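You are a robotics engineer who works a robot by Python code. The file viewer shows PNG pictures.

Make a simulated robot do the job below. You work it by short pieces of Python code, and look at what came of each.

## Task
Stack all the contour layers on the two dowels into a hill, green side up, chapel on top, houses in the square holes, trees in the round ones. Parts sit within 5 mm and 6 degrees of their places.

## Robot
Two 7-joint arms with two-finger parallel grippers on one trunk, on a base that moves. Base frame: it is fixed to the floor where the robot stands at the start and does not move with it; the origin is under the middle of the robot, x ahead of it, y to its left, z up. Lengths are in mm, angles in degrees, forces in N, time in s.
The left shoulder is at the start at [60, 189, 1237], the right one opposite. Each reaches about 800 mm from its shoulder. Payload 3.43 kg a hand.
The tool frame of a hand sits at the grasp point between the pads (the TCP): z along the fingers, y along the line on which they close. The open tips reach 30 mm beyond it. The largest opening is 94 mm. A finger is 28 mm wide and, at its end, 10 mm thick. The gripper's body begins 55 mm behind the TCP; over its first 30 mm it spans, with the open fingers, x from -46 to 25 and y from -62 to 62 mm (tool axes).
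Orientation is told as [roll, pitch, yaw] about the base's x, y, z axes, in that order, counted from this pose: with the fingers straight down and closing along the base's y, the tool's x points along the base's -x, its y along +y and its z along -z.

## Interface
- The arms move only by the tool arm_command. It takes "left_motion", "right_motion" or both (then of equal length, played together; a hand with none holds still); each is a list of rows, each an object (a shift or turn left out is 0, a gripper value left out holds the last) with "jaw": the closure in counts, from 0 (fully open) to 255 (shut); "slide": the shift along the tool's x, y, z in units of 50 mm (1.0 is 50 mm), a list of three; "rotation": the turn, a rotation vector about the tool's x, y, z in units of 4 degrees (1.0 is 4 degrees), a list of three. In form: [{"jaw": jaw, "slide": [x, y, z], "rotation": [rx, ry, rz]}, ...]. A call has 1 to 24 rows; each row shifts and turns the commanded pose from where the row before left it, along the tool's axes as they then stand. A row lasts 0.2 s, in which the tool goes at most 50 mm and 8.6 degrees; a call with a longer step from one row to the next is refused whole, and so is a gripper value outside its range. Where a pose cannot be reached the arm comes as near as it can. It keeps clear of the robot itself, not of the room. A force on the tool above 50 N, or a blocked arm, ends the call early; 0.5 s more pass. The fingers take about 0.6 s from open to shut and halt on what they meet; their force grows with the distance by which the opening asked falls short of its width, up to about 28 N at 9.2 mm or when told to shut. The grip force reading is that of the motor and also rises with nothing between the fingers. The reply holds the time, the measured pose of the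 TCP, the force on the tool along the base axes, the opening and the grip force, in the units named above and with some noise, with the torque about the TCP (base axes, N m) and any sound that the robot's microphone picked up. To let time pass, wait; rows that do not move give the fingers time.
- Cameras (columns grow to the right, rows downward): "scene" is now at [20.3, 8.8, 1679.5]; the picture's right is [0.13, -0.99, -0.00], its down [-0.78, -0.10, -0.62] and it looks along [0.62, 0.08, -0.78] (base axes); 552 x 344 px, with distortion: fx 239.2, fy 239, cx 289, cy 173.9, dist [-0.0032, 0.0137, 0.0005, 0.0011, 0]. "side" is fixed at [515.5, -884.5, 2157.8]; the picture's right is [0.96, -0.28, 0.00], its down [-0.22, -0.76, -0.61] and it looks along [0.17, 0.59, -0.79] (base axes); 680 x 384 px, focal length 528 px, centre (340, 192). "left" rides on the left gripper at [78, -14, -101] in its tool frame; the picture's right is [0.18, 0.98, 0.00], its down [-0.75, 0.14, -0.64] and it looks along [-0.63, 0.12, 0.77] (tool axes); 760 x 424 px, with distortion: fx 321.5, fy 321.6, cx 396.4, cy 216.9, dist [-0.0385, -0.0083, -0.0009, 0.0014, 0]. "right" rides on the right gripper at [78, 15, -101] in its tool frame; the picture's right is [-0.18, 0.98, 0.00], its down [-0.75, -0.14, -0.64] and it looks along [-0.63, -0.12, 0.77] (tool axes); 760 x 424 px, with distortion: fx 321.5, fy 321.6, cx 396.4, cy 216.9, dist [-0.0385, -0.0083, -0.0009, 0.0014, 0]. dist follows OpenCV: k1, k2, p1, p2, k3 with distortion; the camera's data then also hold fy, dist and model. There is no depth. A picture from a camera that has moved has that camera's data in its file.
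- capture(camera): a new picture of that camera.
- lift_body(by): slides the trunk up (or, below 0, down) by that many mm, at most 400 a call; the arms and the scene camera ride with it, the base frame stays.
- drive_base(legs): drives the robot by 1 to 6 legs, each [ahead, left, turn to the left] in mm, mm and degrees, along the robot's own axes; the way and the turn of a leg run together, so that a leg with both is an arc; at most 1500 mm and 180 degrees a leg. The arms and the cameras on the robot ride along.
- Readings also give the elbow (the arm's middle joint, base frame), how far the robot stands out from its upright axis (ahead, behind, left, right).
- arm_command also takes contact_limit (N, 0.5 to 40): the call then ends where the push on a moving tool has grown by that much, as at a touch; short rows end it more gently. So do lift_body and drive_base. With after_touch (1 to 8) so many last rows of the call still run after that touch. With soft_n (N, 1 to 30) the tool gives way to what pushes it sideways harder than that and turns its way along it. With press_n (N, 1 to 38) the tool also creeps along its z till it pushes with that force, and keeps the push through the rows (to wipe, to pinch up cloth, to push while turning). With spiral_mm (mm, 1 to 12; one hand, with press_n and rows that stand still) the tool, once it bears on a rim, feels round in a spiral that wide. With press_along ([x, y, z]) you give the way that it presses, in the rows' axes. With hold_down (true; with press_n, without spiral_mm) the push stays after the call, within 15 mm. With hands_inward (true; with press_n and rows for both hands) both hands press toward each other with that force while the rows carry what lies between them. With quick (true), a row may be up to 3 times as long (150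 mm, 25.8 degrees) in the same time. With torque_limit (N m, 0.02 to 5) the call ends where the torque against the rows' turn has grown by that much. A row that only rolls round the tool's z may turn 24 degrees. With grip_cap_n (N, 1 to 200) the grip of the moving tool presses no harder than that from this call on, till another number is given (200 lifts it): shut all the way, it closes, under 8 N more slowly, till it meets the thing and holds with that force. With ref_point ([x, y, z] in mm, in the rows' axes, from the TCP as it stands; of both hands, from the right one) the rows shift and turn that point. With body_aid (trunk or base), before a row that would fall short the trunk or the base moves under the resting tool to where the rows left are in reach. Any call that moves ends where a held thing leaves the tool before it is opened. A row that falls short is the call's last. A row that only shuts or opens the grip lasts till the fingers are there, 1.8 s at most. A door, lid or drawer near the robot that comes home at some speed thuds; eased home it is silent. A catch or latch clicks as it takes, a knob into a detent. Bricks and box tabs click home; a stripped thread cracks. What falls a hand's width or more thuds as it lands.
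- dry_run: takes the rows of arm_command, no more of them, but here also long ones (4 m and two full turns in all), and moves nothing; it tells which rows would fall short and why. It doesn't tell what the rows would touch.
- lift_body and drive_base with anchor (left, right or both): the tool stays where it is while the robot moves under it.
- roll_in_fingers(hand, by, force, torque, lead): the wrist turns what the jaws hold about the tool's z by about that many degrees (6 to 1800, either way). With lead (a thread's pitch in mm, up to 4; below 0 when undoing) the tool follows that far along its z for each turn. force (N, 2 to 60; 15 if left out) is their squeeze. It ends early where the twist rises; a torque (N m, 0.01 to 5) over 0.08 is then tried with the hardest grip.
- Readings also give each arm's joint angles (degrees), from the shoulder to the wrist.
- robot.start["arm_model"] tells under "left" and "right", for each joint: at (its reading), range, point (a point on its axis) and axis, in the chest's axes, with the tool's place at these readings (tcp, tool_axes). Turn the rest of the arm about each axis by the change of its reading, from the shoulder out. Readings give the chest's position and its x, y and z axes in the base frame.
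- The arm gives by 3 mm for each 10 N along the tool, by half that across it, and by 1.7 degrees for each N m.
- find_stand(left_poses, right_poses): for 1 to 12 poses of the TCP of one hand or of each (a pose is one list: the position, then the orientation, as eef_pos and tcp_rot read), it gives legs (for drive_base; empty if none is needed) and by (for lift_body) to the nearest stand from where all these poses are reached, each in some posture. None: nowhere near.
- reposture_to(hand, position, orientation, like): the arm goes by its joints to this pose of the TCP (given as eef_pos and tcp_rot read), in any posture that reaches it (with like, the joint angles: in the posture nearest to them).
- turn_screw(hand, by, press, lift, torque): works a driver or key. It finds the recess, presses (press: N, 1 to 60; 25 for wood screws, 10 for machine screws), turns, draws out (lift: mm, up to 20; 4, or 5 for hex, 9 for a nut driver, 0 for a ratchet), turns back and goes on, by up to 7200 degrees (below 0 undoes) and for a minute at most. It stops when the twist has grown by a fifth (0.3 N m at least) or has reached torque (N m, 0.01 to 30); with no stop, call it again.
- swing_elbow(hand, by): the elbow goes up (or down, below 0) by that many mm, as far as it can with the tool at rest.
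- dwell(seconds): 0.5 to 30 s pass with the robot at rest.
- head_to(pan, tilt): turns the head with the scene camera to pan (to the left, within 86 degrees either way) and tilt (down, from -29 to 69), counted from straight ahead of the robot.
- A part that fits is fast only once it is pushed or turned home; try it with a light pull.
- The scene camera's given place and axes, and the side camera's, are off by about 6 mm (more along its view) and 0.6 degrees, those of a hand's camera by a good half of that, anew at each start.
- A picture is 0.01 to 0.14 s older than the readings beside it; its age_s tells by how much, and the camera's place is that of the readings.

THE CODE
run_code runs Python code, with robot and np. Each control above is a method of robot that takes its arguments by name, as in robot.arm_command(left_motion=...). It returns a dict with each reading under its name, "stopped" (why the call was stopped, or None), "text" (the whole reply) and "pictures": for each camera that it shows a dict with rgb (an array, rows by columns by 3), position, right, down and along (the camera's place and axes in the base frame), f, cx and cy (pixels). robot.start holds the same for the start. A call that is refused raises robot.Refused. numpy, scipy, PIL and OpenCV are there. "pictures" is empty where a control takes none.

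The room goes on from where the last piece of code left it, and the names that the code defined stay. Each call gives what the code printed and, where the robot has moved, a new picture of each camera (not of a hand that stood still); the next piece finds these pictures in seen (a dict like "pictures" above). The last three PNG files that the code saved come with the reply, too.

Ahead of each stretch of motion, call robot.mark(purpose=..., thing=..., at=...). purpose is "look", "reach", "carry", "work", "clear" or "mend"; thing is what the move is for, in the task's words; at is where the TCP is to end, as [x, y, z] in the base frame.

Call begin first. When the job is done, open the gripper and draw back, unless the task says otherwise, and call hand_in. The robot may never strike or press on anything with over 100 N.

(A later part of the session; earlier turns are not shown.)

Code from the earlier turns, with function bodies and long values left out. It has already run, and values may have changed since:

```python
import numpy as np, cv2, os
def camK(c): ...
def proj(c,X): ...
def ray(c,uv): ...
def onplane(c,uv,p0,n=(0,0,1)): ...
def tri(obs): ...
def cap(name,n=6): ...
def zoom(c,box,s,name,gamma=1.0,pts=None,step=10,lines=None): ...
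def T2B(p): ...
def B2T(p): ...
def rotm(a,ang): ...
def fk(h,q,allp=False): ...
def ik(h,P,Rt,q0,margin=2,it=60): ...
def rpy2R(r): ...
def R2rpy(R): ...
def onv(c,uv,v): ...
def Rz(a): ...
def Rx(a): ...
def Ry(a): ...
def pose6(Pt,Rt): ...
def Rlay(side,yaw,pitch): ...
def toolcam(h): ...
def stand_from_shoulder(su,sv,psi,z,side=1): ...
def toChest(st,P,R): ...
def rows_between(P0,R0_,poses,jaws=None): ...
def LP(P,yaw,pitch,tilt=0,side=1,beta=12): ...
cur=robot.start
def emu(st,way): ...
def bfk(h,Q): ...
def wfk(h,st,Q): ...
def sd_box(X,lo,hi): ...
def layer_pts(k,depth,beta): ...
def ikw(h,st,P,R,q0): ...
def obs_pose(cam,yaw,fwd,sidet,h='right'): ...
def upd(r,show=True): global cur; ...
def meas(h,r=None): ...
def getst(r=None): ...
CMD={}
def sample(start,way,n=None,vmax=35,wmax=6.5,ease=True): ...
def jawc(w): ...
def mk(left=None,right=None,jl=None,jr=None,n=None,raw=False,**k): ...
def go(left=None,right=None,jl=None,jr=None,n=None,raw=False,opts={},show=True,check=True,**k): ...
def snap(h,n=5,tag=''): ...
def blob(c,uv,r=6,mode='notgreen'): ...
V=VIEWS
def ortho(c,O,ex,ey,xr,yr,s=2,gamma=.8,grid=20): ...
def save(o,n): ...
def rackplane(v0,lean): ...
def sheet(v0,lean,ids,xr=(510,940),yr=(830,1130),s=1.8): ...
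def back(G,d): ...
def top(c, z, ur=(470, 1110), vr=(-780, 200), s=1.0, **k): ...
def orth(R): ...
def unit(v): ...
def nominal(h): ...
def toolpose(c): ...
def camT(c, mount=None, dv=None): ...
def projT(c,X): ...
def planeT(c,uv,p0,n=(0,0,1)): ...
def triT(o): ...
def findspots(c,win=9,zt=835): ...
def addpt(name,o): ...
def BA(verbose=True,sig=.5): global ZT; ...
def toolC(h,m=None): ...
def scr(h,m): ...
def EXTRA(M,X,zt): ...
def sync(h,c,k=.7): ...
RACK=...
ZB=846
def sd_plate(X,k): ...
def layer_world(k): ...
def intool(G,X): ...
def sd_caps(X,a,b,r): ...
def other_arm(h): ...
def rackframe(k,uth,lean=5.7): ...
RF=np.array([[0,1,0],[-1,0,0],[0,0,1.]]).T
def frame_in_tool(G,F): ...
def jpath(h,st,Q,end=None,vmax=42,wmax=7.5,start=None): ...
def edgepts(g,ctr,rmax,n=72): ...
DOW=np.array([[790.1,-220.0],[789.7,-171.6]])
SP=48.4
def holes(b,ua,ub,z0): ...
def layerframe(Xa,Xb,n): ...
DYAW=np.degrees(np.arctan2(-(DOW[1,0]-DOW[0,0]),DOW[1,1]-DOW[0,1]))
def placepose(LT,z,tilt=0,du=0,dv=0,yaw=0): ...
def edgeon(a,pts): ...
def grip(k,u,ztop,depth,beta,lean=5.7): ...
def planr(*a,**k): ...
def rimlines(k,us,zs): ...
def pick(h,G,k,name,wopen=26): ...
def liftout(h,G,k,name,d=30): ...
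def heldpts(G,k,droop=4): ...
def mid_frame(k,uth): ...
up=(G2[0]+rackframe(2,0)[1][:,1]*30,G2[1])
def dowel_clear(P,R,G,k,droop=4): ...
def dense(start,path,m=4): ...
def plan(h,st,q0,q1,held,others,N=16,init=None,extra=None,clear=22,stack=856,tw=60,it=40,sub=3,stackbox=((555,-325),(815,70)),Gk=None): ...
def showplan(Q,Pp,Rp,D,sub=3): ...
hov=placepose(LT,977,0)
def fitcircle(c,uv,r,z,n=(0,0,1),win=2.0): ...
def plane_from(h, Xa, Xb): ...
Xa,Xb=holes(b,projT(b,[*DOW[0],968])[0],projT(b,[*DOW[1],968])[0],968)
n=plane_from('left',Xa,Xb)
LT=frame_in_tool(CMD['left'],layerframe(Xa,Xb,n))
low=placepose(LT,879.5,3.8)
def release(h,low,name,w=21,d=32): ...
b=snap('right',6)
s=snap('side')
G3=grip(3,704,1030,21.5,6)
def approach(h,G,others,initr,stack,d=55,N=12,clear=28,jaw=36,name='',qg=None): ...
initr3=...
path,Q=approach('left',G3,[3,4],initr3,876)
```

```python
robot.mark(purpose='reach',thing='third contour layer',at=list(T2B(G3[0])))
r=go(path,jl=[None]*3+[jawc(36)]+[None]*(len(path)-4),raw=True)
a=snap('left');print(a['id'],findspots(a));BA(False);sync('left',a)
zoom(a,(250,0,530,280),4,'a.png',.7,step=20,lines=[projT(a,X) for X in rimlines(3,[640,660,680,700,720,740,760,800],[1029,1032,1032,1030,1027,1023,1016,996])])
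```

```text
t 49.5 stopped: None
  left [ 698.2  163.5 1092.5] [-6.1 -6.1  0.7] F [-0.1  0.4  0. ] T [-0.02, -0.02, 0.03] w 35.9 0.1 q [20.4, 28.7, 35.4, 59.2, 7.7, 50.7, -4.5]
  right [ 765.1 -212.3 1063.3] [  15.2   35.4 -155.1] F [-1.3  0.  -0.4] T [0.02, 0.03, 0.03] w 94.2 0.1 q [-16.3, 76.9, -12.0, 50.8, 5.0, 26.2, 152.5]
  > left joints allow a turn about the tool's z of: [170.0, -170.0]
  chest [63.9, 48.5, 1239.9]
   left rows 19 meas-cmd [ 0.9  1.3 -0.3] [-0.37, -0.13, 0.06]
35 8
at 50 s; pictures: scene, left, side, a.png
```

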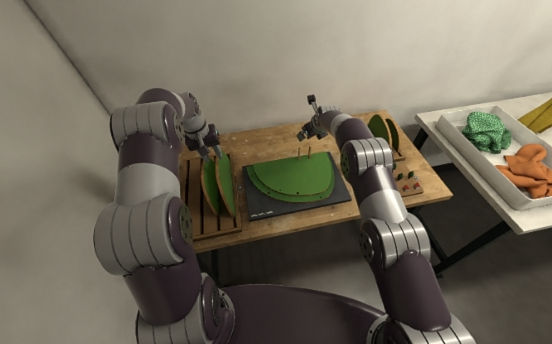

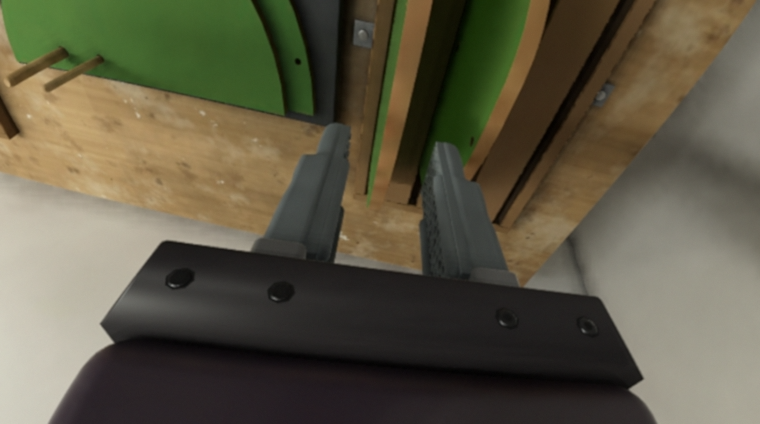

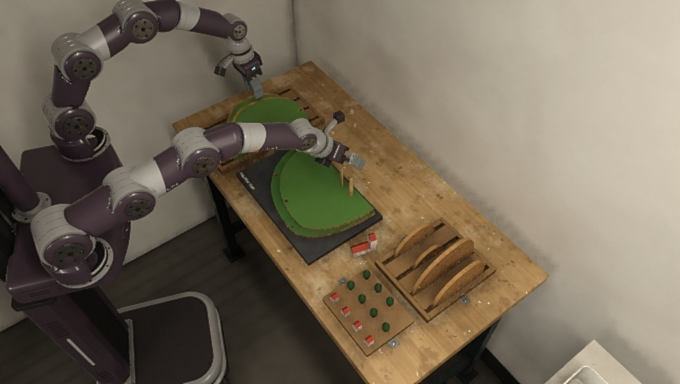

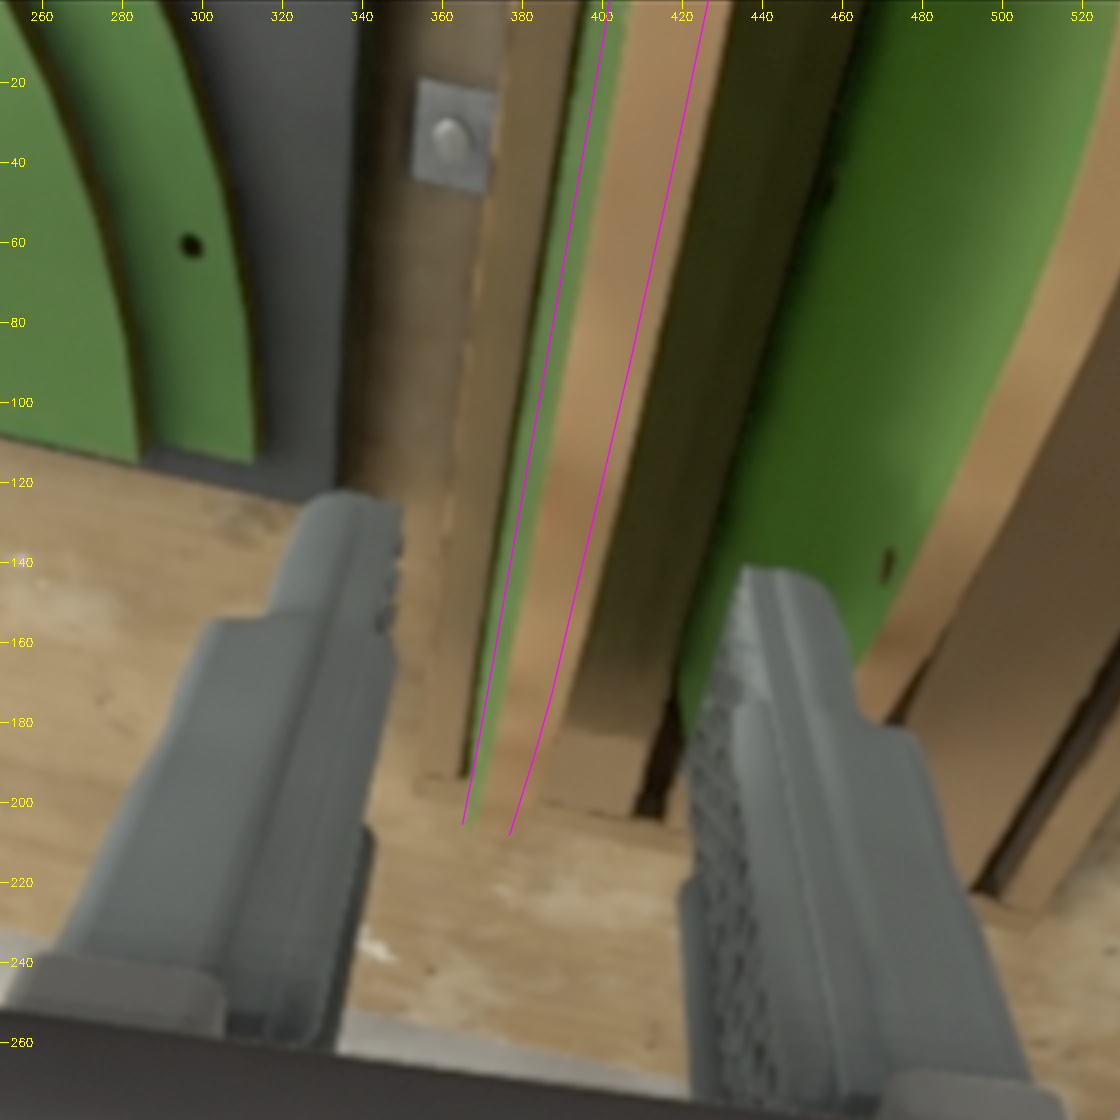

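```python
RACK[3]=(572,675,871,141.5,1032,1)
G3=grip(3,704,1030,21.5,6,6.1)
r=pick('left',G3,3,'third contour layer')
def plancarry(h,G,k,uth,others,init,stack,zh=974,tilt=0,N=14,lift=30,clear=20,tw=100,lean=5.7):
    global LT,hov,up,path
    p,R=rackframe(k,uth,lean);LT=frame_in_tool(G,(p+R[:,0]*SP/2-[0,0,.5],R));LT[0][1]=0
    up=(G[0]+rackframe(k,0)[1][:,1]*lift,G[1]);hov=placepose(LT,zh,tilt);st=getst();oa=other_arm('right' if h=='left' else 'left')
    qa,e=ikw(h,st,*up,cur[h+'_joint angles']);qb,e2=ikw(h,st,*hov,init[-1]);print(e,e2)
    Q,Pp,Rp,D=planr(h,st,qa,qb,heldpts(G,k,2.5),others,N,init,extra=[oa],stack=stack,clear=clear,Gk=(G,k,2.5),tw=tw,stackbox=((575,-310),(815,60)))
    path=jpath(h,st,Q,hov,start=up);P_,R_=dense(up,path);dc=dowel_clear(P_,R_,G,k,2.5).min()
    d=robot.dry_run(**{h+'_motion':rows_between(*CMD[h],[up]+path)})['text'];print(len(path),round(dc,1),d)
    return Q,(dc>7 and D.min()>8 and 'every' in d)
init3=[[20,35,20,72,8,48,-4],[18,25,20,84,5,42,15],[14,20,22,94,2,28,38],[9,18,26,102,0,5,56],[3,22,30,106,5,-22,66],[-8,33,32,104,24,-50,72],[-24,52,30,90,48,-70,75],[-38,75,21,63,68,-82,71]]
Q,ok=plancarry('left',G3,3,646,[4],init3,876,lean=6.1);print(ok)
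```

```text
t 52.1 stopped: None
  left [ 703.5  157.8 1037.9] [-6.  -5.9  0.8] F [ 0.6 -0.6 -0.4] T [-0.06, -0.12, 0.05] w 10.1 28.3 q [20.0, 34.9, 37.0, 57.1, 8.4, 45.3, -5.0]
  right [ 765.3 -212.1 1063.3] [  15.2   35.4 -155.1] F [0.4 0.9 0.1] T [0.01, 0.05, 0.03] w 94.2 0.0 q [-16.4, 76.9, -12.0, 50.8, 5.0, 26.3, 152.5]
  > left joints allow a turn about the tool's z of: [160.0, -170.0]
  chest [64.1, 48.6, 1239.9]
   left rows 7 meas-cmd [ 0.3 -1.  -0.5] [0.13, 0.07, 0.17]
0.003177329490633819 0.0014843299275360997
[20. 32. 36. 58.  8. 48. -5.] [ 703.  162. 1068.] [ 10. -11. -99.] [  0.  99. -11.] 17 1
[17. 30. 27. 70.  6. 41. 20.] [ 703.  142. 1093.] [ 19.  -8. -98.] [-34.  93. -14.] 19 0
[15. 29. 21. 82.  3. 27. 44.] [ 715.  128. 1105.] [ 36.  -6. -93.] [-60.  75. -28.] 19 0
[11. 29. 19. 95. -0.  5. 65.] [ 706.   96. 1087.] [ 51.  -9. -85.] [-70.  54. -47.] 20 3
[  3.  34.  22. 104.   7. -26.  76.] [ 688.   38. 1047.] [ 70. -17. -70.] [-62.  33. -71.] 20 3
[-14.  45.  27. 102.  28. -55.  82.] [ 656.  -30. 1001.] [ 86. -12. -49.] [-47.  14. -87.] 20 3
[-31.  61.  27.  88.  51. -70.  83.] [617. -95. 961.] [ 96.  -2. -29.] [-29.   6. -95.] 5 3
[-39.  77.  22.  62.  67. -82.  72.] [ 618. -164.  974.] [99. 11. -0.] [  -0.   -0. -100.] 9 8
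cost 1994
8 s
20 -4.7 every row is in reach
False
at 52 s; pictures: scene, left, side
```

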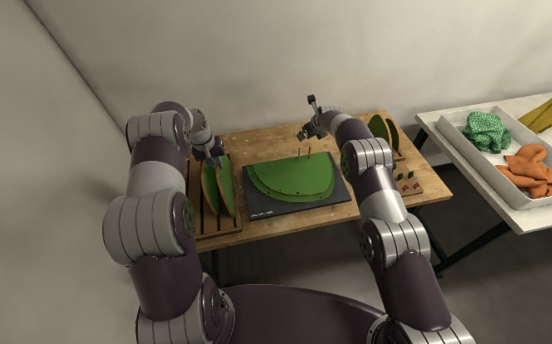

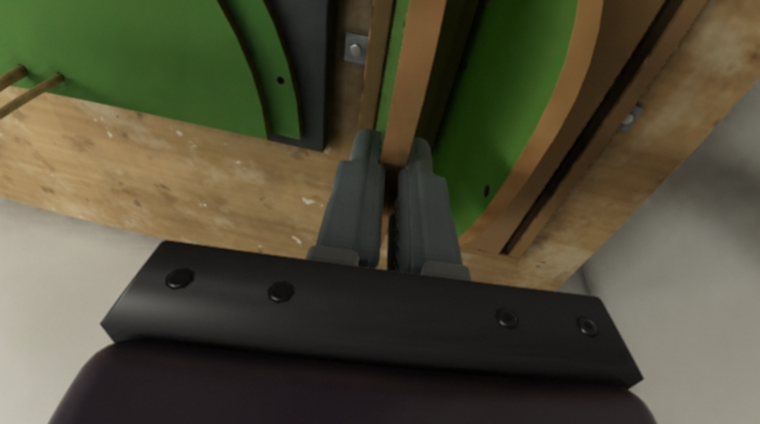

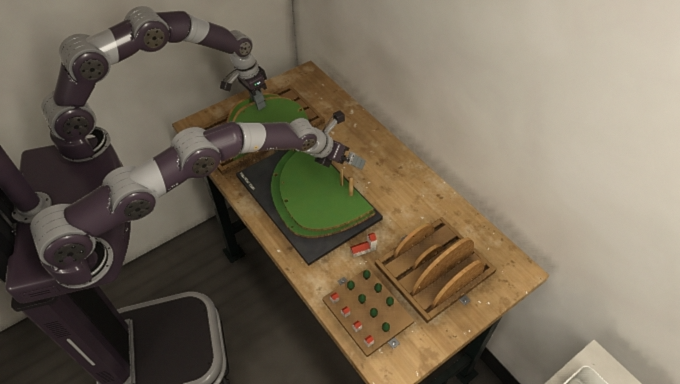

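```python
def sd_under(X,k):
    u0,ua,u1,v,top,sd=RACK[k];b=top-ZB
    du=X[...,0]-ua;dz=np.maximum(X[...,2]-ZB,0);a=np.where(du<0,ua-u0,u1-ua)
    rho=(np.abs(du/a)**2.4+(dz/b)**2.4)**(1/2.4)+1e-9
    d=np.maximum(np.hypot(du,dz)*(1-1/rho),ZB-X[...,2])-6; h=sd*(X[...,1]-v)-.1*(X[...,2]-866)-5
    return np.where((d>0)&(h>0),np.hypot(d,h),np.maximum(d,h))
def dowel_clear(P,R,G,k,droop=4):
    tips=np.array([[*DOW[0],951],[*DOW[1],951]]);sd=RACK[k][5]
    Y=np.einsum('nji,nkj->nki',R,tips[None]-P[:,None]);Y2=(Y-[0,0,15])@Rx(-sd*droop)+[0,0,15]
    return np.minimum(sd_under(Y@G[1].T+G[0],k),sd_under(Y2@G[1].T+G[0],k)).min(1)
init3=[[20,32,36,58,8,48,-5],[17,27,27,72,6,42,18],[14,22,22,85,3,27,42],[11,20,22,97,0,5,60],[4,22,26,105,7,-26,70],[-8,33,30,104,26,-56,74],[-25,52,29,88,50,-74,76],[-39,77,22,62,67,-82,72]]
Q,ok=plancarry('left',G3,3,646,[4],init3,876,lean=6.1);print(ok)
def carry(h,G,k,name):
    global a,b
    r=liftout(h,G,k,name);robot.mark(purpose='carry',thing=name,at=list(T2B(hov[0])))
    r=go(raw=True,**{h:path});o='right' if h=='left' else 'left'
    a=snap(h);b=snap(o,8);print(a['id'],b['id'],findspots(b));BA(False)
    uv=projT(b,[*DOW.mean(0),975])[0];zoom(b,(uv[0]-85,uv[1]-50,uv[0]+85,uv[1]+50),9,'a.png',1)
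if ok: carry('left',G3,3,'third contour layer')
```

```text
0.003177329490633819 0.0209704689813024
[20. 32. 36. 58.  8. 48. -5.] [ 703.  162. 1068.] [ 10. -11. -99.] [  0.  99. -11.] -66 8
[ 7.  8. 44. 87. -9. 38.  8.] [ 577.  113. 1085.] [  8.   8. -99.] [20. 98.  9.] 15 1
[ -8.  -1.  44. 104.  -3.  21.  35.] [ 511.   21. 1085.] [ 20.  -8. -98.] [ -7.  99. -10.] 20 3
[-17.   3.  41. 111.  -0.  -1.  59.] [ 498.  -48. 1074.] [ 35. -27. -90.] [-30.  88. -37.] 19 8
[-13.  12.  37. 110.   5. -22.  68.] [ 570.  -53. 1079.] [ 58. -34. -74.] [-43.  64. -63.] 26 3
[-11.  24.  33. 105.  22. -41.  67.] [ 648.  -37. 1086.] [ 82. -22. -53.] [-43.  38. -82.] 11 8
[-23.  46.  29.  89.  48. -63.  68.] [ 670.  -77. 1042.] [ 96.   1. -29.] [-29.  18. -94.] 17 7
[-39.  77.  22.  62.  67. -82.  72.] [ 618. -164.  974.] [99. 11. -0.] [  -0.   -0. -100.] 16 8
cost 14171
11 s
Traceback (most recent call last):
  File "code49", line 13, in <module>
    Q,ok=plancarry('left',G3,3,646,[4],init3,876,lean=6.1);print(ok)
         ~~~~~~~~~^^^^^^^^^^^^^^^^^^^^^^^^^^^^^^^^^^^^^^^^
  File "code48", line 12, in plancarry
    d=robot.dry_run(**{h+'_motion':rows_between(*CMD[h],[up]+path)})['text'];print(len(path),round(dc,1),d)
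      ~~~~~~~~~~~~~^^^^^^^^^^^^^^^^^^^^^^^^^^^^^^^^^^^^^^^^^^^^^^^^^
Refused: the rows must be a list of 1 to 24 entries
at 52 s; pictures: none, as the robot has not moved
```

```python
def sd_under(X,k):
    u0,ua,u1,v,top,sd=RACK[k];b=top-ZB
    du=X[...,0]-ua;dz=np.maximum(X[...,2]-ZB,0);a=np.where(du<0,ua-u0,u1-ua)
    rho=(np.abs(du/a)**2.4+(dz/b)**2.4)**(1/2.4)+1e-9
    d=np.maximum(np.hypot(du,dz)*(1-1/rho),ZB-X[...,2])-6; h=sd*(X[...,1]-v)-.1*(X[...,2]-866)-5;h=np.maximum(h,-h-100)
    return np.where((d>0)&(h>0),np.hypot(d,h),np.maximum(d,h))
Q,ok=plancarry('left',G3,3,646,[4],init3,876,lean=6.1);print(ok)
```

```text
0.003177329490633819 0.0209704689813024
[20. 32. 36. 58.  8. 48. -5.] [ 703.  162. 1068.] [ 10. -11. -99.] [  0.  99. -11.] 17 1
[16. 27. 30. 72.  6. 39. 22.] [ 695.  134. 1095.] [ 20.  -8. -98.] [-36.  92. -15.] 20 3
[12. 24. 27. 85.  2. 24. 48.] [ 689.  107. 1100.] [ 35.  -7. -93.] [-61.  74. -28.] 21 0
[ 8. 23. 27. 97.  0. -1. 67.] [ 688.   79. 1090.] [ 56. -12. -82.] [-66.  54. -52.] 23 3
[  3.  26.  30. 104.   9. -31.  74.] [ 688.   46. 1075.] [ 77. -16. -62.] [-55.  32. -77.] 32 8
[-10.  37.  32. 101.  28. -58.  77.] [ 677.   -4. 1053.] [ 92.  -8. -39.] [-38.  16. -91.] 20 8
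[-26.  54.  30.  87.  49. -73.  78.] [ 653.  -80. 1015.] [ 98.   2. -18.] [-18.   9. -98.] 20 8
[-39.  77.  22.  62.  67. -82.  72.] [ 618. -164.  974.] [99. 11. -0.] [  -0.   -0. -100.] 16 8
cost 621
15 s
20 10.2 every row is in reach
True
at 52 s; pictures: scene, side
```

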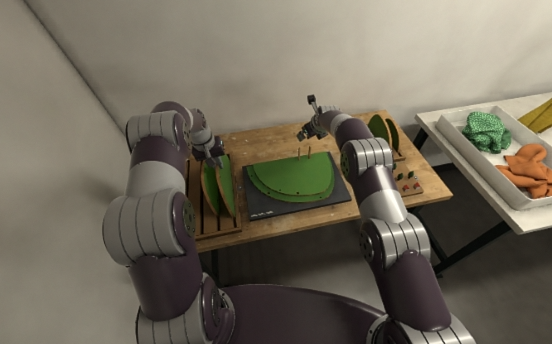

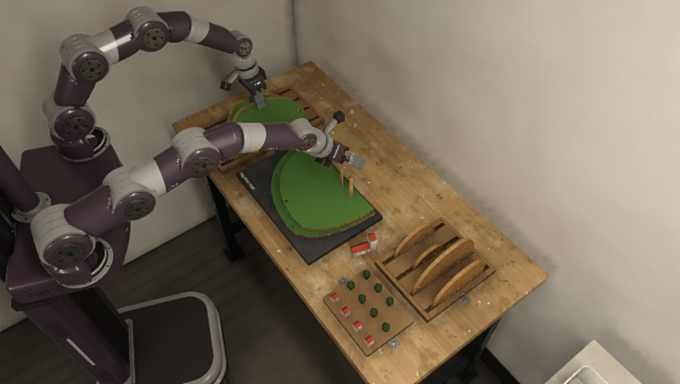

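```python
QC3=Q.copy()
def carry(h,G,k,name):
    global a,b
    r=liftout(h,G,k,name);robot.mark(purpose='carry',thing=name,at=list(T2B(hov[0])))
    r=go(raw=True,**{h:path});o='right' if h=='left' else 'left'
    a=snap(h);b=snap(o,8);print(a['id'],b['id'],findspots(b));BA(False)
    uv=projT(b,[*DOW.mean(0),975])[0];zoom(b,(uv[0]-85,uv[1]-50,uv[0]+85,uv[1]+50),9,'a.png',1)
carry('left',G3,3,'third contour layer')
```

```text
t 53.4 stopped: None
  left [ 702.3  161.  1067.5] [-5.9 -5.8  0.7] F [ 0.5 -0.1 -0.6] T [-0.02, -0.02, -0.05] w 10.1 27.3 q [20.2, 32.2, 35.6, 58.0, 7.8, 48.5, -4.5]
  right [ 765.3 -212.  1063.2] [  15.2   35.4 -155.1] F [ 0.6 -0.1 -0.1] T [-0.02, 0.02, -0.02] w 94.2 0.0 q [-16.4, 76.8, -12.0, 50.8, 5.0, 26.2, 152.5]
  > left joints allow a turn about the tool's z of: [160.0, -170.0]
  chest [64.1, 48.7, 1239.9]
   left rows 4 meas-cmd [-0.8 -0.8 -0.8] [0.23, 0.17, 0.08]
t 58.5 stopped: None
  left [ 617.6 -166.2  972.4] [-89.8  -0.1  96. ] F [-0.1 -0.4 -1. ] T [-0.03, 0.11, -0.01] w 10.1 27.8 q [-39.2, 66.7, 48.2, 38.7, 67.7, -79.2, 65.7]
  right [ 764.  -214.1 1064.2] [  15.1   35.4 -155.1] F [0.2 0.2 0.4] T [-0.02, 0.03, 0.0] w 94.2 0.1 q [-16.4, 76.6, -12.1, 50.8, 5.0, 26.5, 152.5]
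  > left joints allow a turn about the tool's z of: [240.0, -120.0]
  chest [63.2, 47.3, 1237.3]
   left rows 20 meas-cmd [-0.3 -2.3 -1.6] [0.08, 0.21, -0.33]
36 37 11
at 59 s; pictures: scene, left, side, a.png
```

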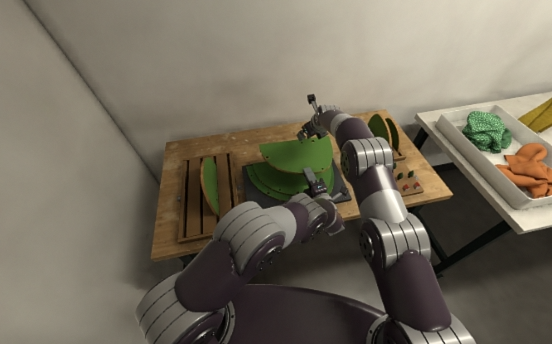

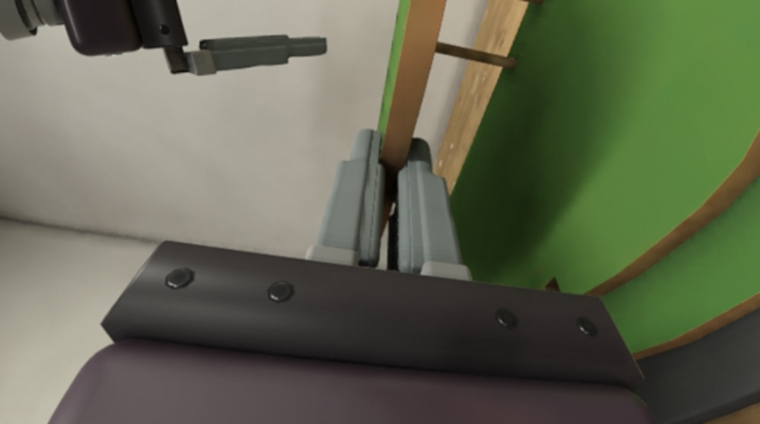

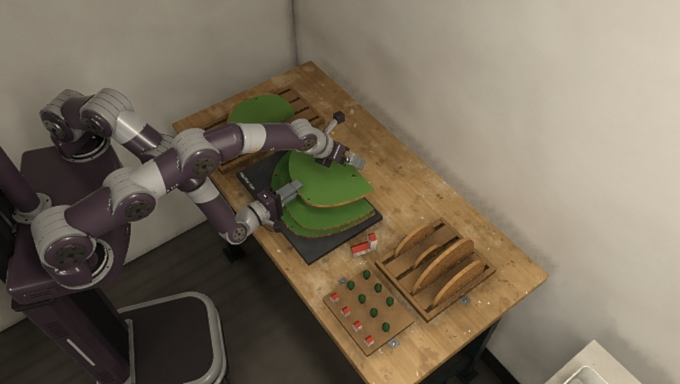

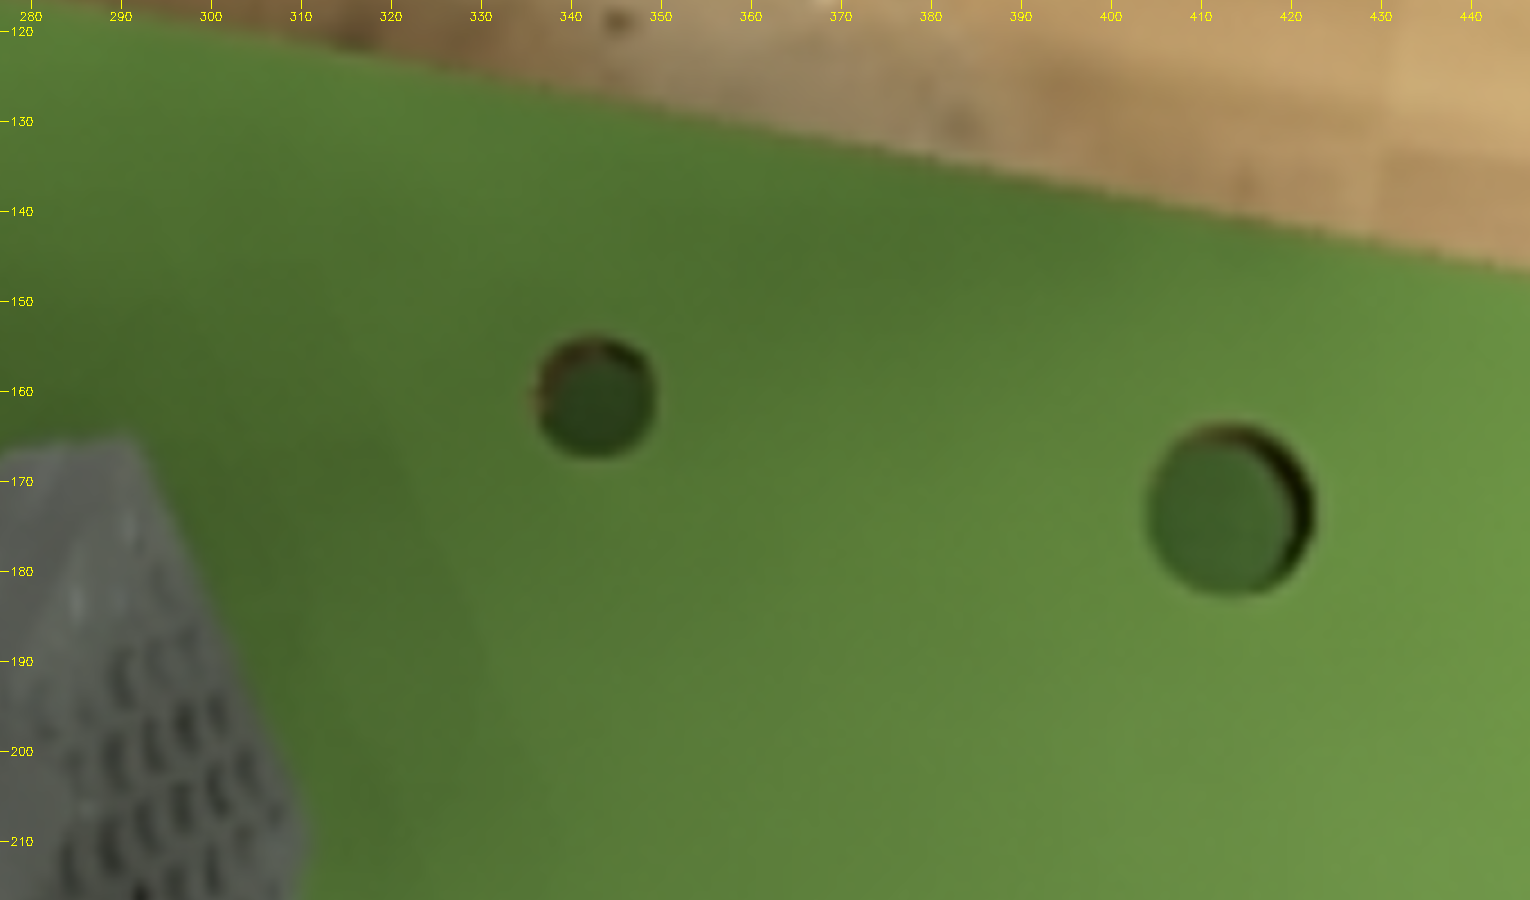

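```python
def align(h,ua,ub,z=963,tilt=1.5,z0=975):
    global LT,Xa,Xb,b
    o='right' if h=='left' else 'left'
    Xa,Xb=holes(b,ua,ub,z0);n=plane_from(h,Xa,Xb);n[1]=0;print('n',(n*100).round(1))
    LT=frame_in_tool(CMD[h],layerframe(Xa,Xb,n))
    r=go(n=3,**{h:[placepose(LT,z,tilt)]})
    b=snap(o,8);print(b['id'],findspots(b));BA(False)
    Xa,Xb=holes(b,projT(b,[*DOW[0],z+5])[0],projT(b,[*DOW[1],z+5])[0],z+5)
    n=plane_from(h,Xa,Xb);n[1]=0;print('n',(n*100).round(1));LT=frame_in_tool(CMD[h],layerframe(Xa,Xb,n))
    uv=projT(b,[*DOW.mean(0),965])[0];zoom(b,(uv[0]-70,uv[1]-35,uv[0]+70,uv[1]+35),9,'a.png',.7)
align('left',(413.3,173.3),(342.7,160.7))
low=placepose(LT,891.5,4);print(low[0])
```

```text
holes [790.73, -230.41, 973.53] [792.58, -182.04, 973.53] dia 13.12 9.12 fit 0.11 0.08
n [  2.3   0.  100. ]
t 59.6 stopped: None
  left [ 613.8 -163.9  967.6] [-89.4  -0.1  98.9] F [-0.3 -0.9 -1.1] T [-0.0, 0.14, -0.02] w 10.1 28.0 q [-39.9, 68.7, 46.5, 37.4, 71.2, -80.1, 64.2]
  right [ 764.  -214.1 1064.2] [  15.1   35.4 -155.1] F [ 0.9 -0.5 -0.2] T [-0.01, -0.01, -0.03] w 94.2 0.0 q [-16.4, 76.6, -12.1, 50.8, 5.0, 26.5, 152.6]
  > left joints allow a turn about the tool's z of: [240.0, -120.0]
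  chest [63.2, 47.2, 1237.3]
   left rows 3 meas-cmd [-0.8 -2.8 -1.5] [-0.04, 0.42, 0.05]
38 11
holes [789.87, -219.47, 968.57] [789.38, -171.08, 968.57] dia 12.88 8.97 fit 0.11 0.09
n [  2.4   0.  100. ]
[ 615.6 -160.9  905. ]
at 60 s; pictures: scene, left, side, a.png
```

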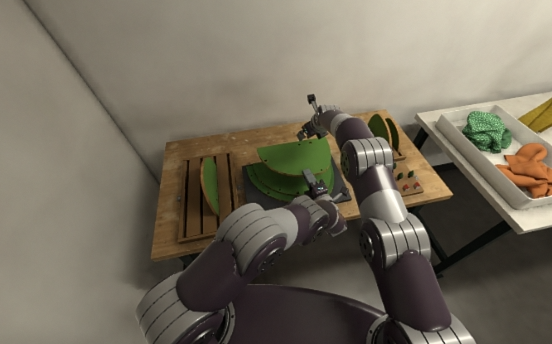

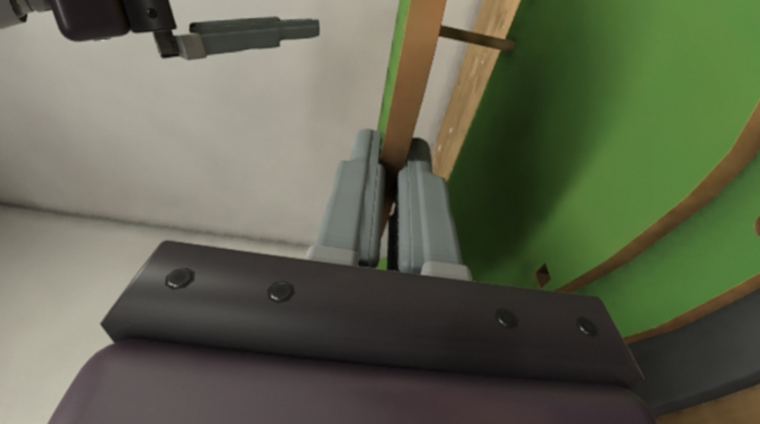

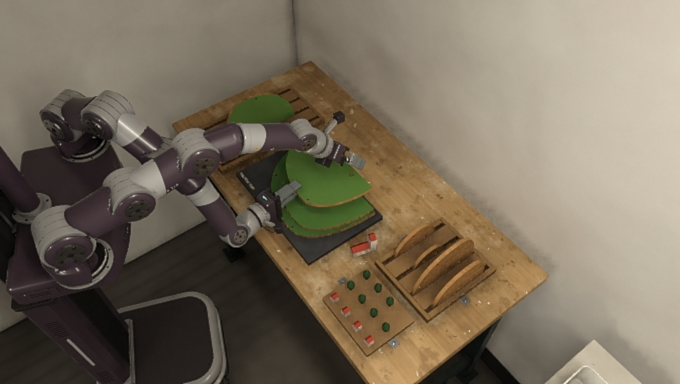

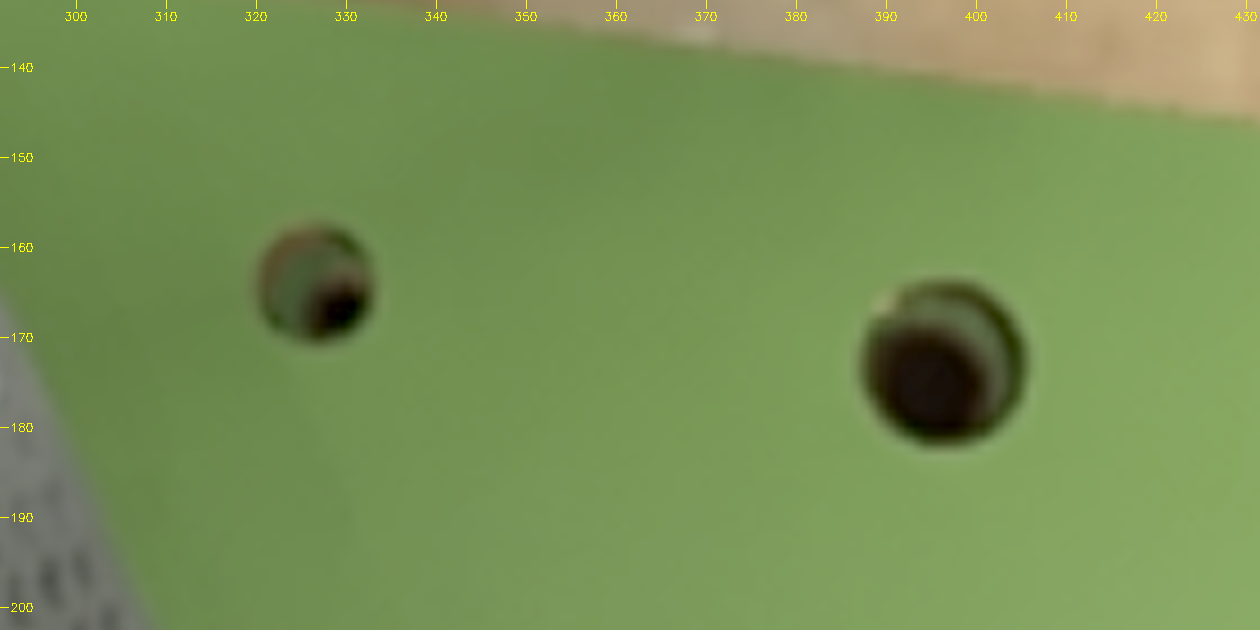

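```python
def lower(h,zl,tl,t0=1.6):
    global low
    low=placepose(LT,zl,tl);zs=[957,946]+list(np.linspace(946,zl,max(2,int(np.ceil((946-zl)/20))+1))[1:])
    w=[placepose(LT,z,t0+(tl-t0)*(957-z)/(957-zl)) for z in zs]
    return go(raw=True,opts=dict(contact_limit=5),**{h:w})
r=lower('left',892,4)
```

```text
t 61.7 stopped: stopped in row 4 (left hand): the force on the tool changed by as much as was asked; the commanded pose now lies on the row's line, as far along as the tool got
  left [ 613.4 -163.1  936.7] [-88.3  -0.5  98.5] F [ 0.   0.3 -0.8] T [-0.02, 0.16, 0.0] w 10.1 27.8 q [-39.8, 76.0, 43.1, 33.5, 71.4, -78.8, 63.8]
  right [ 764.  -214.1 1064.3] [  15.1   35.4 -155.1] F [-0.3  1.3 -0.7] T [0.01, -0.03, -0.01] w 94.2 0.1 q [-16.4, 76.6, -12.1, 50.8, 5.0, 26.5, 152.5]
  > left joints allow a turn about the tool's z of: [240.0, -120.0]
  > stopped in row 4 (left hand): the force on the tool changed by as much as was asked; the commanded pose now lies on the row's line, as far along as the tool got
  chest [63.2, 47.2, 1237.3]
   left rows 5 meas-cmd [0. 0. 0.] [0.0, 0.0, 0.0]
at 62 s; pictures: scene, left, side
```

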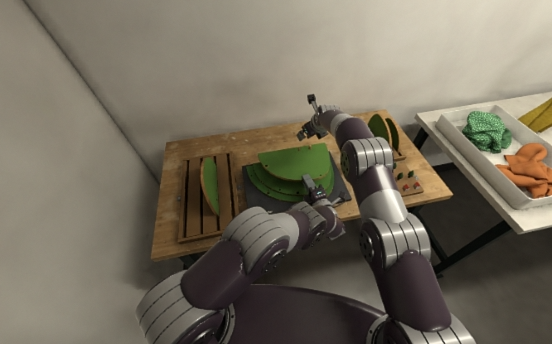

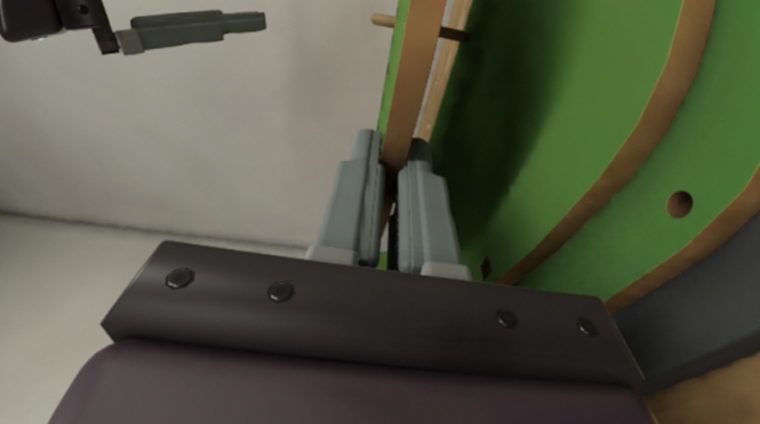

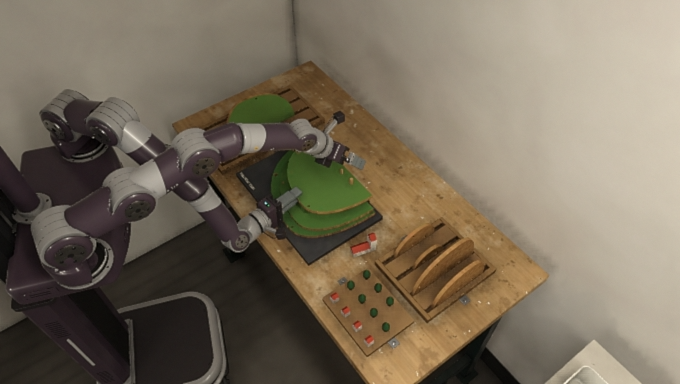

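```python
def relock(h,z,tilt):
    global LT
    R=Rz(DYAW*.7)@Ry(tilt)@RF;LT=frame_in_tool(CMD[h],(np.r_[DOW.mean(0),z],R))
relock('left',927.7,2.7);low=placepose(LT,892,4);print(low[0])
r=go([placepose(LT,917,3.1),placepose(LT,903,3.6),low],raw=True,opts=dict(contact_limit=7))
```

```text
[ 613.6 -163.1  905. ]
t 63.5 stopped: None
  left [ 615.  -163.1  905.2] [-87.3  -0.5  98.6] F [-5.5 -0.2 -1. ] T [-0.01, -0.24, -0.14] w 10.1 27.1 q [-39.8, 84.5, 38.2, 28.9, 72.0, -77.7, 62.8]
  right [ 763.5 -214.  1064.4] [  15.1   35.4 -155.1] F [ 0.6  0.2 -0.2] T [-0.02, 0.02, -0.01] w 94.2 0.0 q [-16.3, 76.8, -12.1, 50.6, 5.0, 26.6, 152.5]
  > left joints allow a turn about the tool's z of: [240.0, -120.0]
  chest [62.8, 46.3, 1237.4]
   left rows 3 meas-cmd [1.4 0.  0.2] [-0.14, -0.31, 0.11]
at 63 s; pictures: scene, left, side
```

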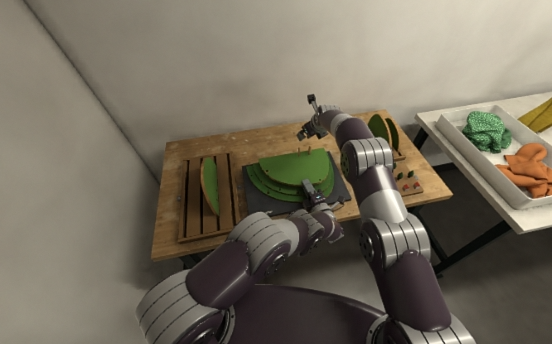

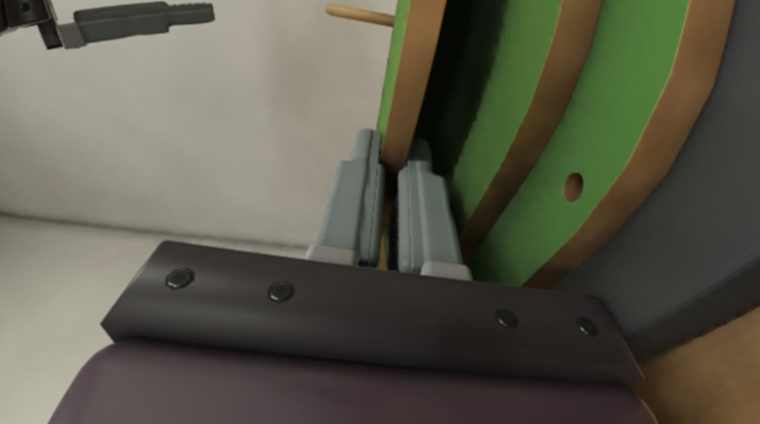

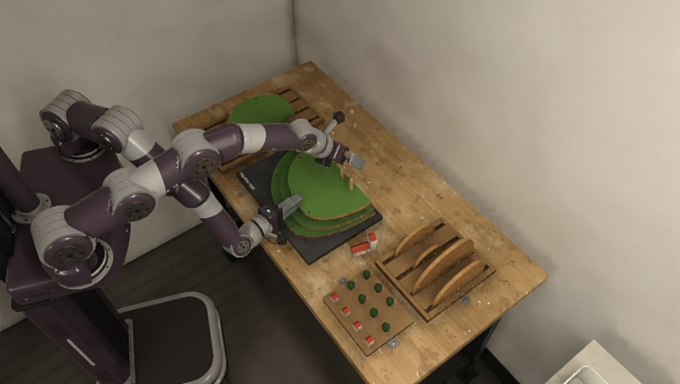

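```python
r=release('left',low,'third contour layer',22,33)
b=snap('right',6);s=snap('side');print(b['id'],s['id'])
findspots(b);findspots(s);BA(False)
save(np.vstack([top(camT(b),886,(530,860),(-360,120),2.2,grid=20),top(camT(s),886,(530,860),(-360,120),2.2,grid=20)]),'a.png')
save(np.hstack([ortho(camT(V[i]),*rackplane(195,6),(560,890),(830,1060),2.3) for i in (s['id'],35)]),'b.png')
```

```text
t 65.4 stopped: None
  left [ 582.9 -169.2  907.3] [-87.3  -0.7  98.5] F [-0.2 -0.2 -0.2] T [0.01, -0.0, 0.0] w 21.7 0.0 q [-43.8, 81.4, 41.4, 31.3, 75.2, -80.1, 64.3]
  right [ 763.7 -214.2 1064.3] [  15.1   35.4 -155.1] F [0.3 0.1 0.3] T [-0.03, -0.01, 0.04] w 94.2 0.0 q [-16.4, 76.7, -12.1, 50.7, 5.0, 26.6, 152.5]
  > left joints allow a turn about the tool's z of: [240.0, -110.0]
  chest [63.1, 46.2, 1237.4]
   left rows 4 meas-cmd [ 1.9 -1.2  0.6] [0.06, -0.28, 0.01]
39 40
at 65 s; pictures: scene, left, side, a.png, b.png
```

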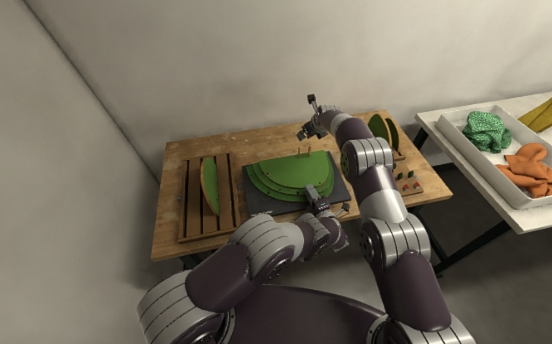

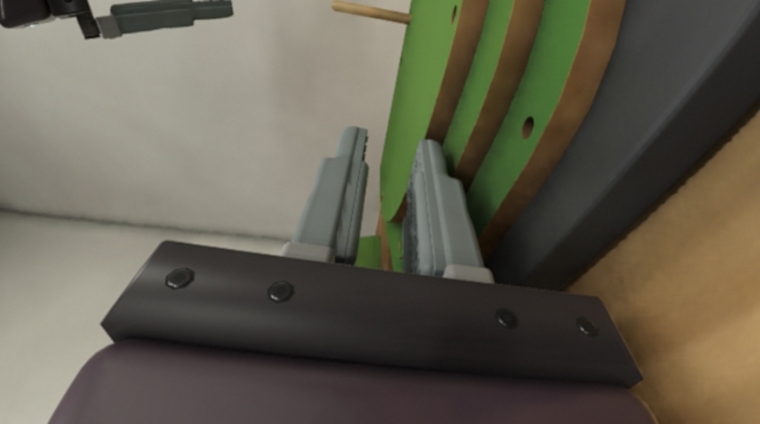

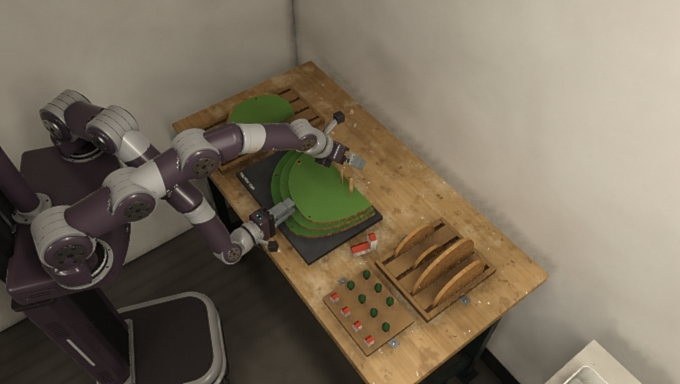

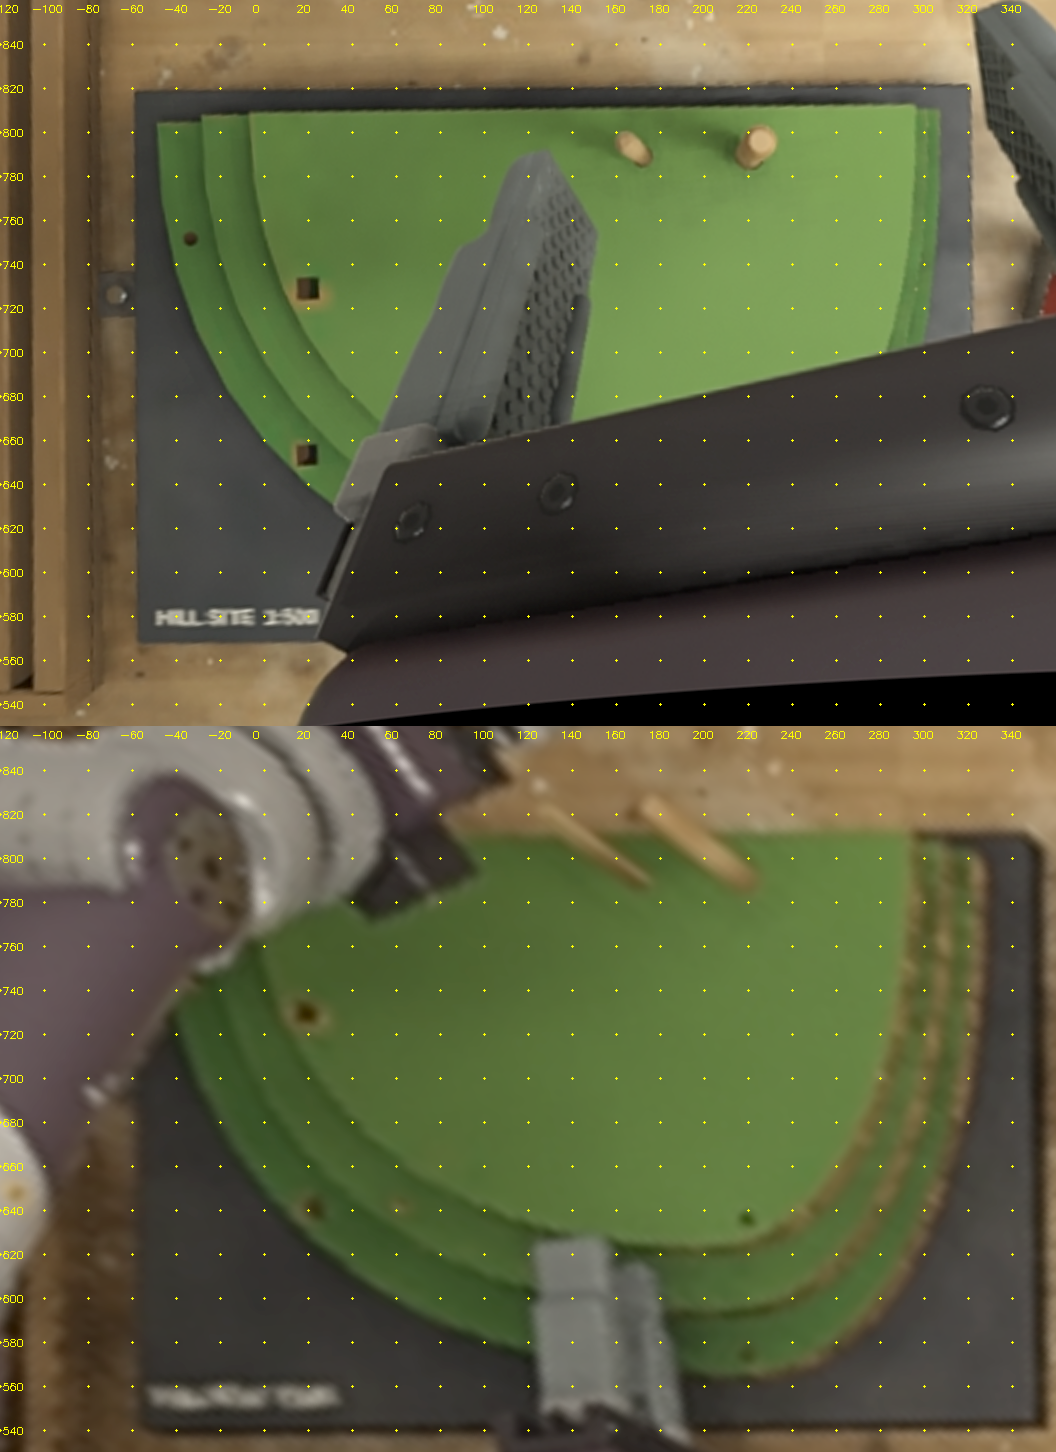

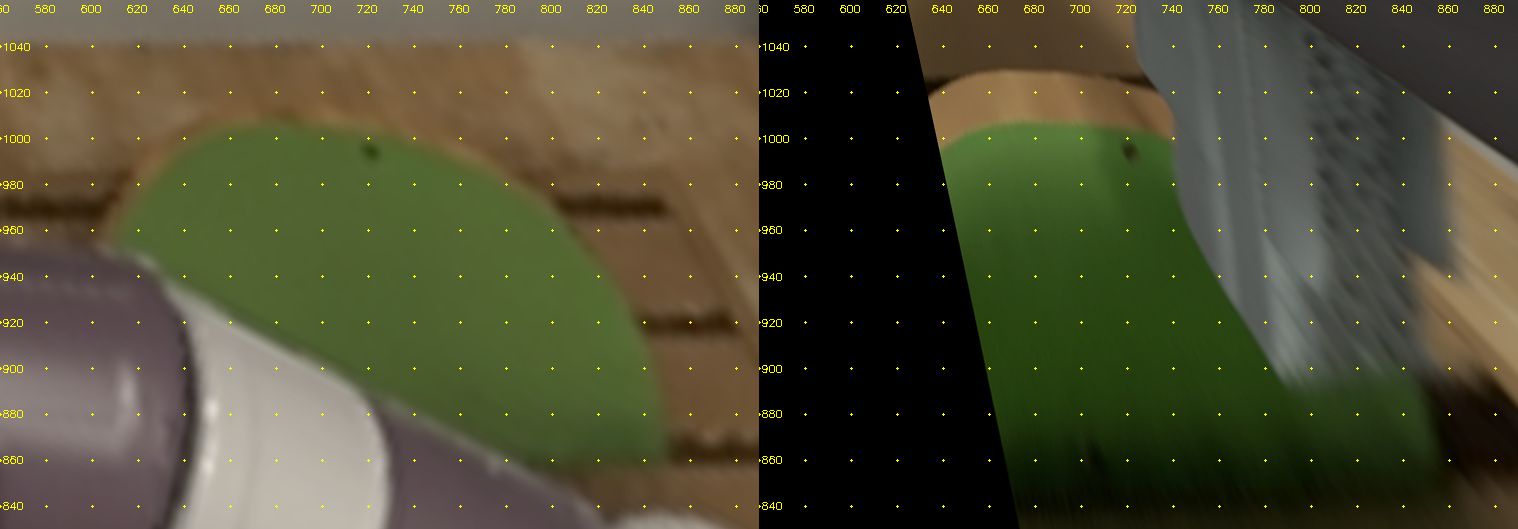

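```python
RACK[4]=(591,685,852,200.8,1006,1)
G4=grip(4,712,1004,21.5,6,6);print(G4[0])
initr4=[[-44,81,41,31,75,-80,64],[-38,50,58,52,64,-69,60],[-24,30,58,72,40,-53,54],[-9,22,52,84,15,-34,48],[3,22,41,87,1,-10,38],[14,28,28,84,2,19,17],[26,42,16,72,8,45,-10]]
path,Q=approach('left',G4,[4],initr4,886)
robot.mark(purpose='reach',thing='fourth contour layer',at=list(T2B(G4[0])))
r=go(path,jl=[None]*3+[jawc(36)]+[None]*(len(path)-4),raw=True)
a=snap('left');print(a['id'],findspots(a));BA(False);sync('left',a)
zoom(a,(250,0,530,280),4,'a.png',.7,step=20,lines=[projT(a,X) for X in rimlines(4,[650,665,680,700,720,740,760,790],[1000,1004,1006,1005,1003,999,993,978])])
```

```text
[ 711.1  215.5 1012.4]
0.00607346476839896 0.0008885191711552545
[-44.  81.  41.  31.  76. -80.  64.] [ 581. -168.  907.] [99. 15. -5.] [  -5.    0. -100.] 1 1
[-31.  56.  50.  57.  54. -67.  61.] [ 639. -124.  958.] [ 98.  -1. -21.] [-20.  26. -94.] 31 3
[-16.  41.  50.  74.  31. -52.  54.] [678. -66. 985.] [ 90. -15. -42.] [-29.  52. -81.] 52 3
[ -1.  33.  44.  82.  10. -31.  45.] [ 700.    1. 1003.] [ 75. -20. -62.] [-29.  75. -60.] 90 3
[ 8. 31. 35. 84. -0. -6. 33.] [ 711.   73. 1021.] [ 57. -12. -81.] [-26.  91. -31.] 89 0
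[17. 34. 26. 79.  2. 21. 12.] [ 712.  146. 1043.] [ 34.  -4. -94.] [-17.  98. -10.] 44 0
[ 27.  42.  15.  71.   9.  47. -13.] [ 705.  221. 1067.] [ 10. -10. -99.] [ -0.  99. -10.] 28 0
cost 753
2 s
18 every row is in reach
t 70.3 stopped: None
  left [ 706.   221.4 1065.7] [-6.3 -6.3  0.9] F [ 0.  -0.5 -0.8] T [0.02, -0.03, 0.0] w 36.7 0.1 q [27.5, 52.0, -5.9, 85.1, 10.0, 43.5, -13.8]
  right [ 764.3 -211.6 1062.7] [  15.2   35.4 -155.1] F [-0.5  0.1  0.2] T [-0.01, 0.05, -0.01] w 94.2 0.0 q [-16.3, 74.1, -6.3, 47.7, 5.0, 26.4, 152.5]
  > left joints allow a turn about the tool's z of: [150.0, -180.0]
  chest [62.8, 47.8, 1240.3]
   left rows 18 meas-cmd [ 0.6  0.2 -1.1] [-0.26, -0.34, 0.24]
41 9
at 70 s; pictures: scene, left, side, a.png
```

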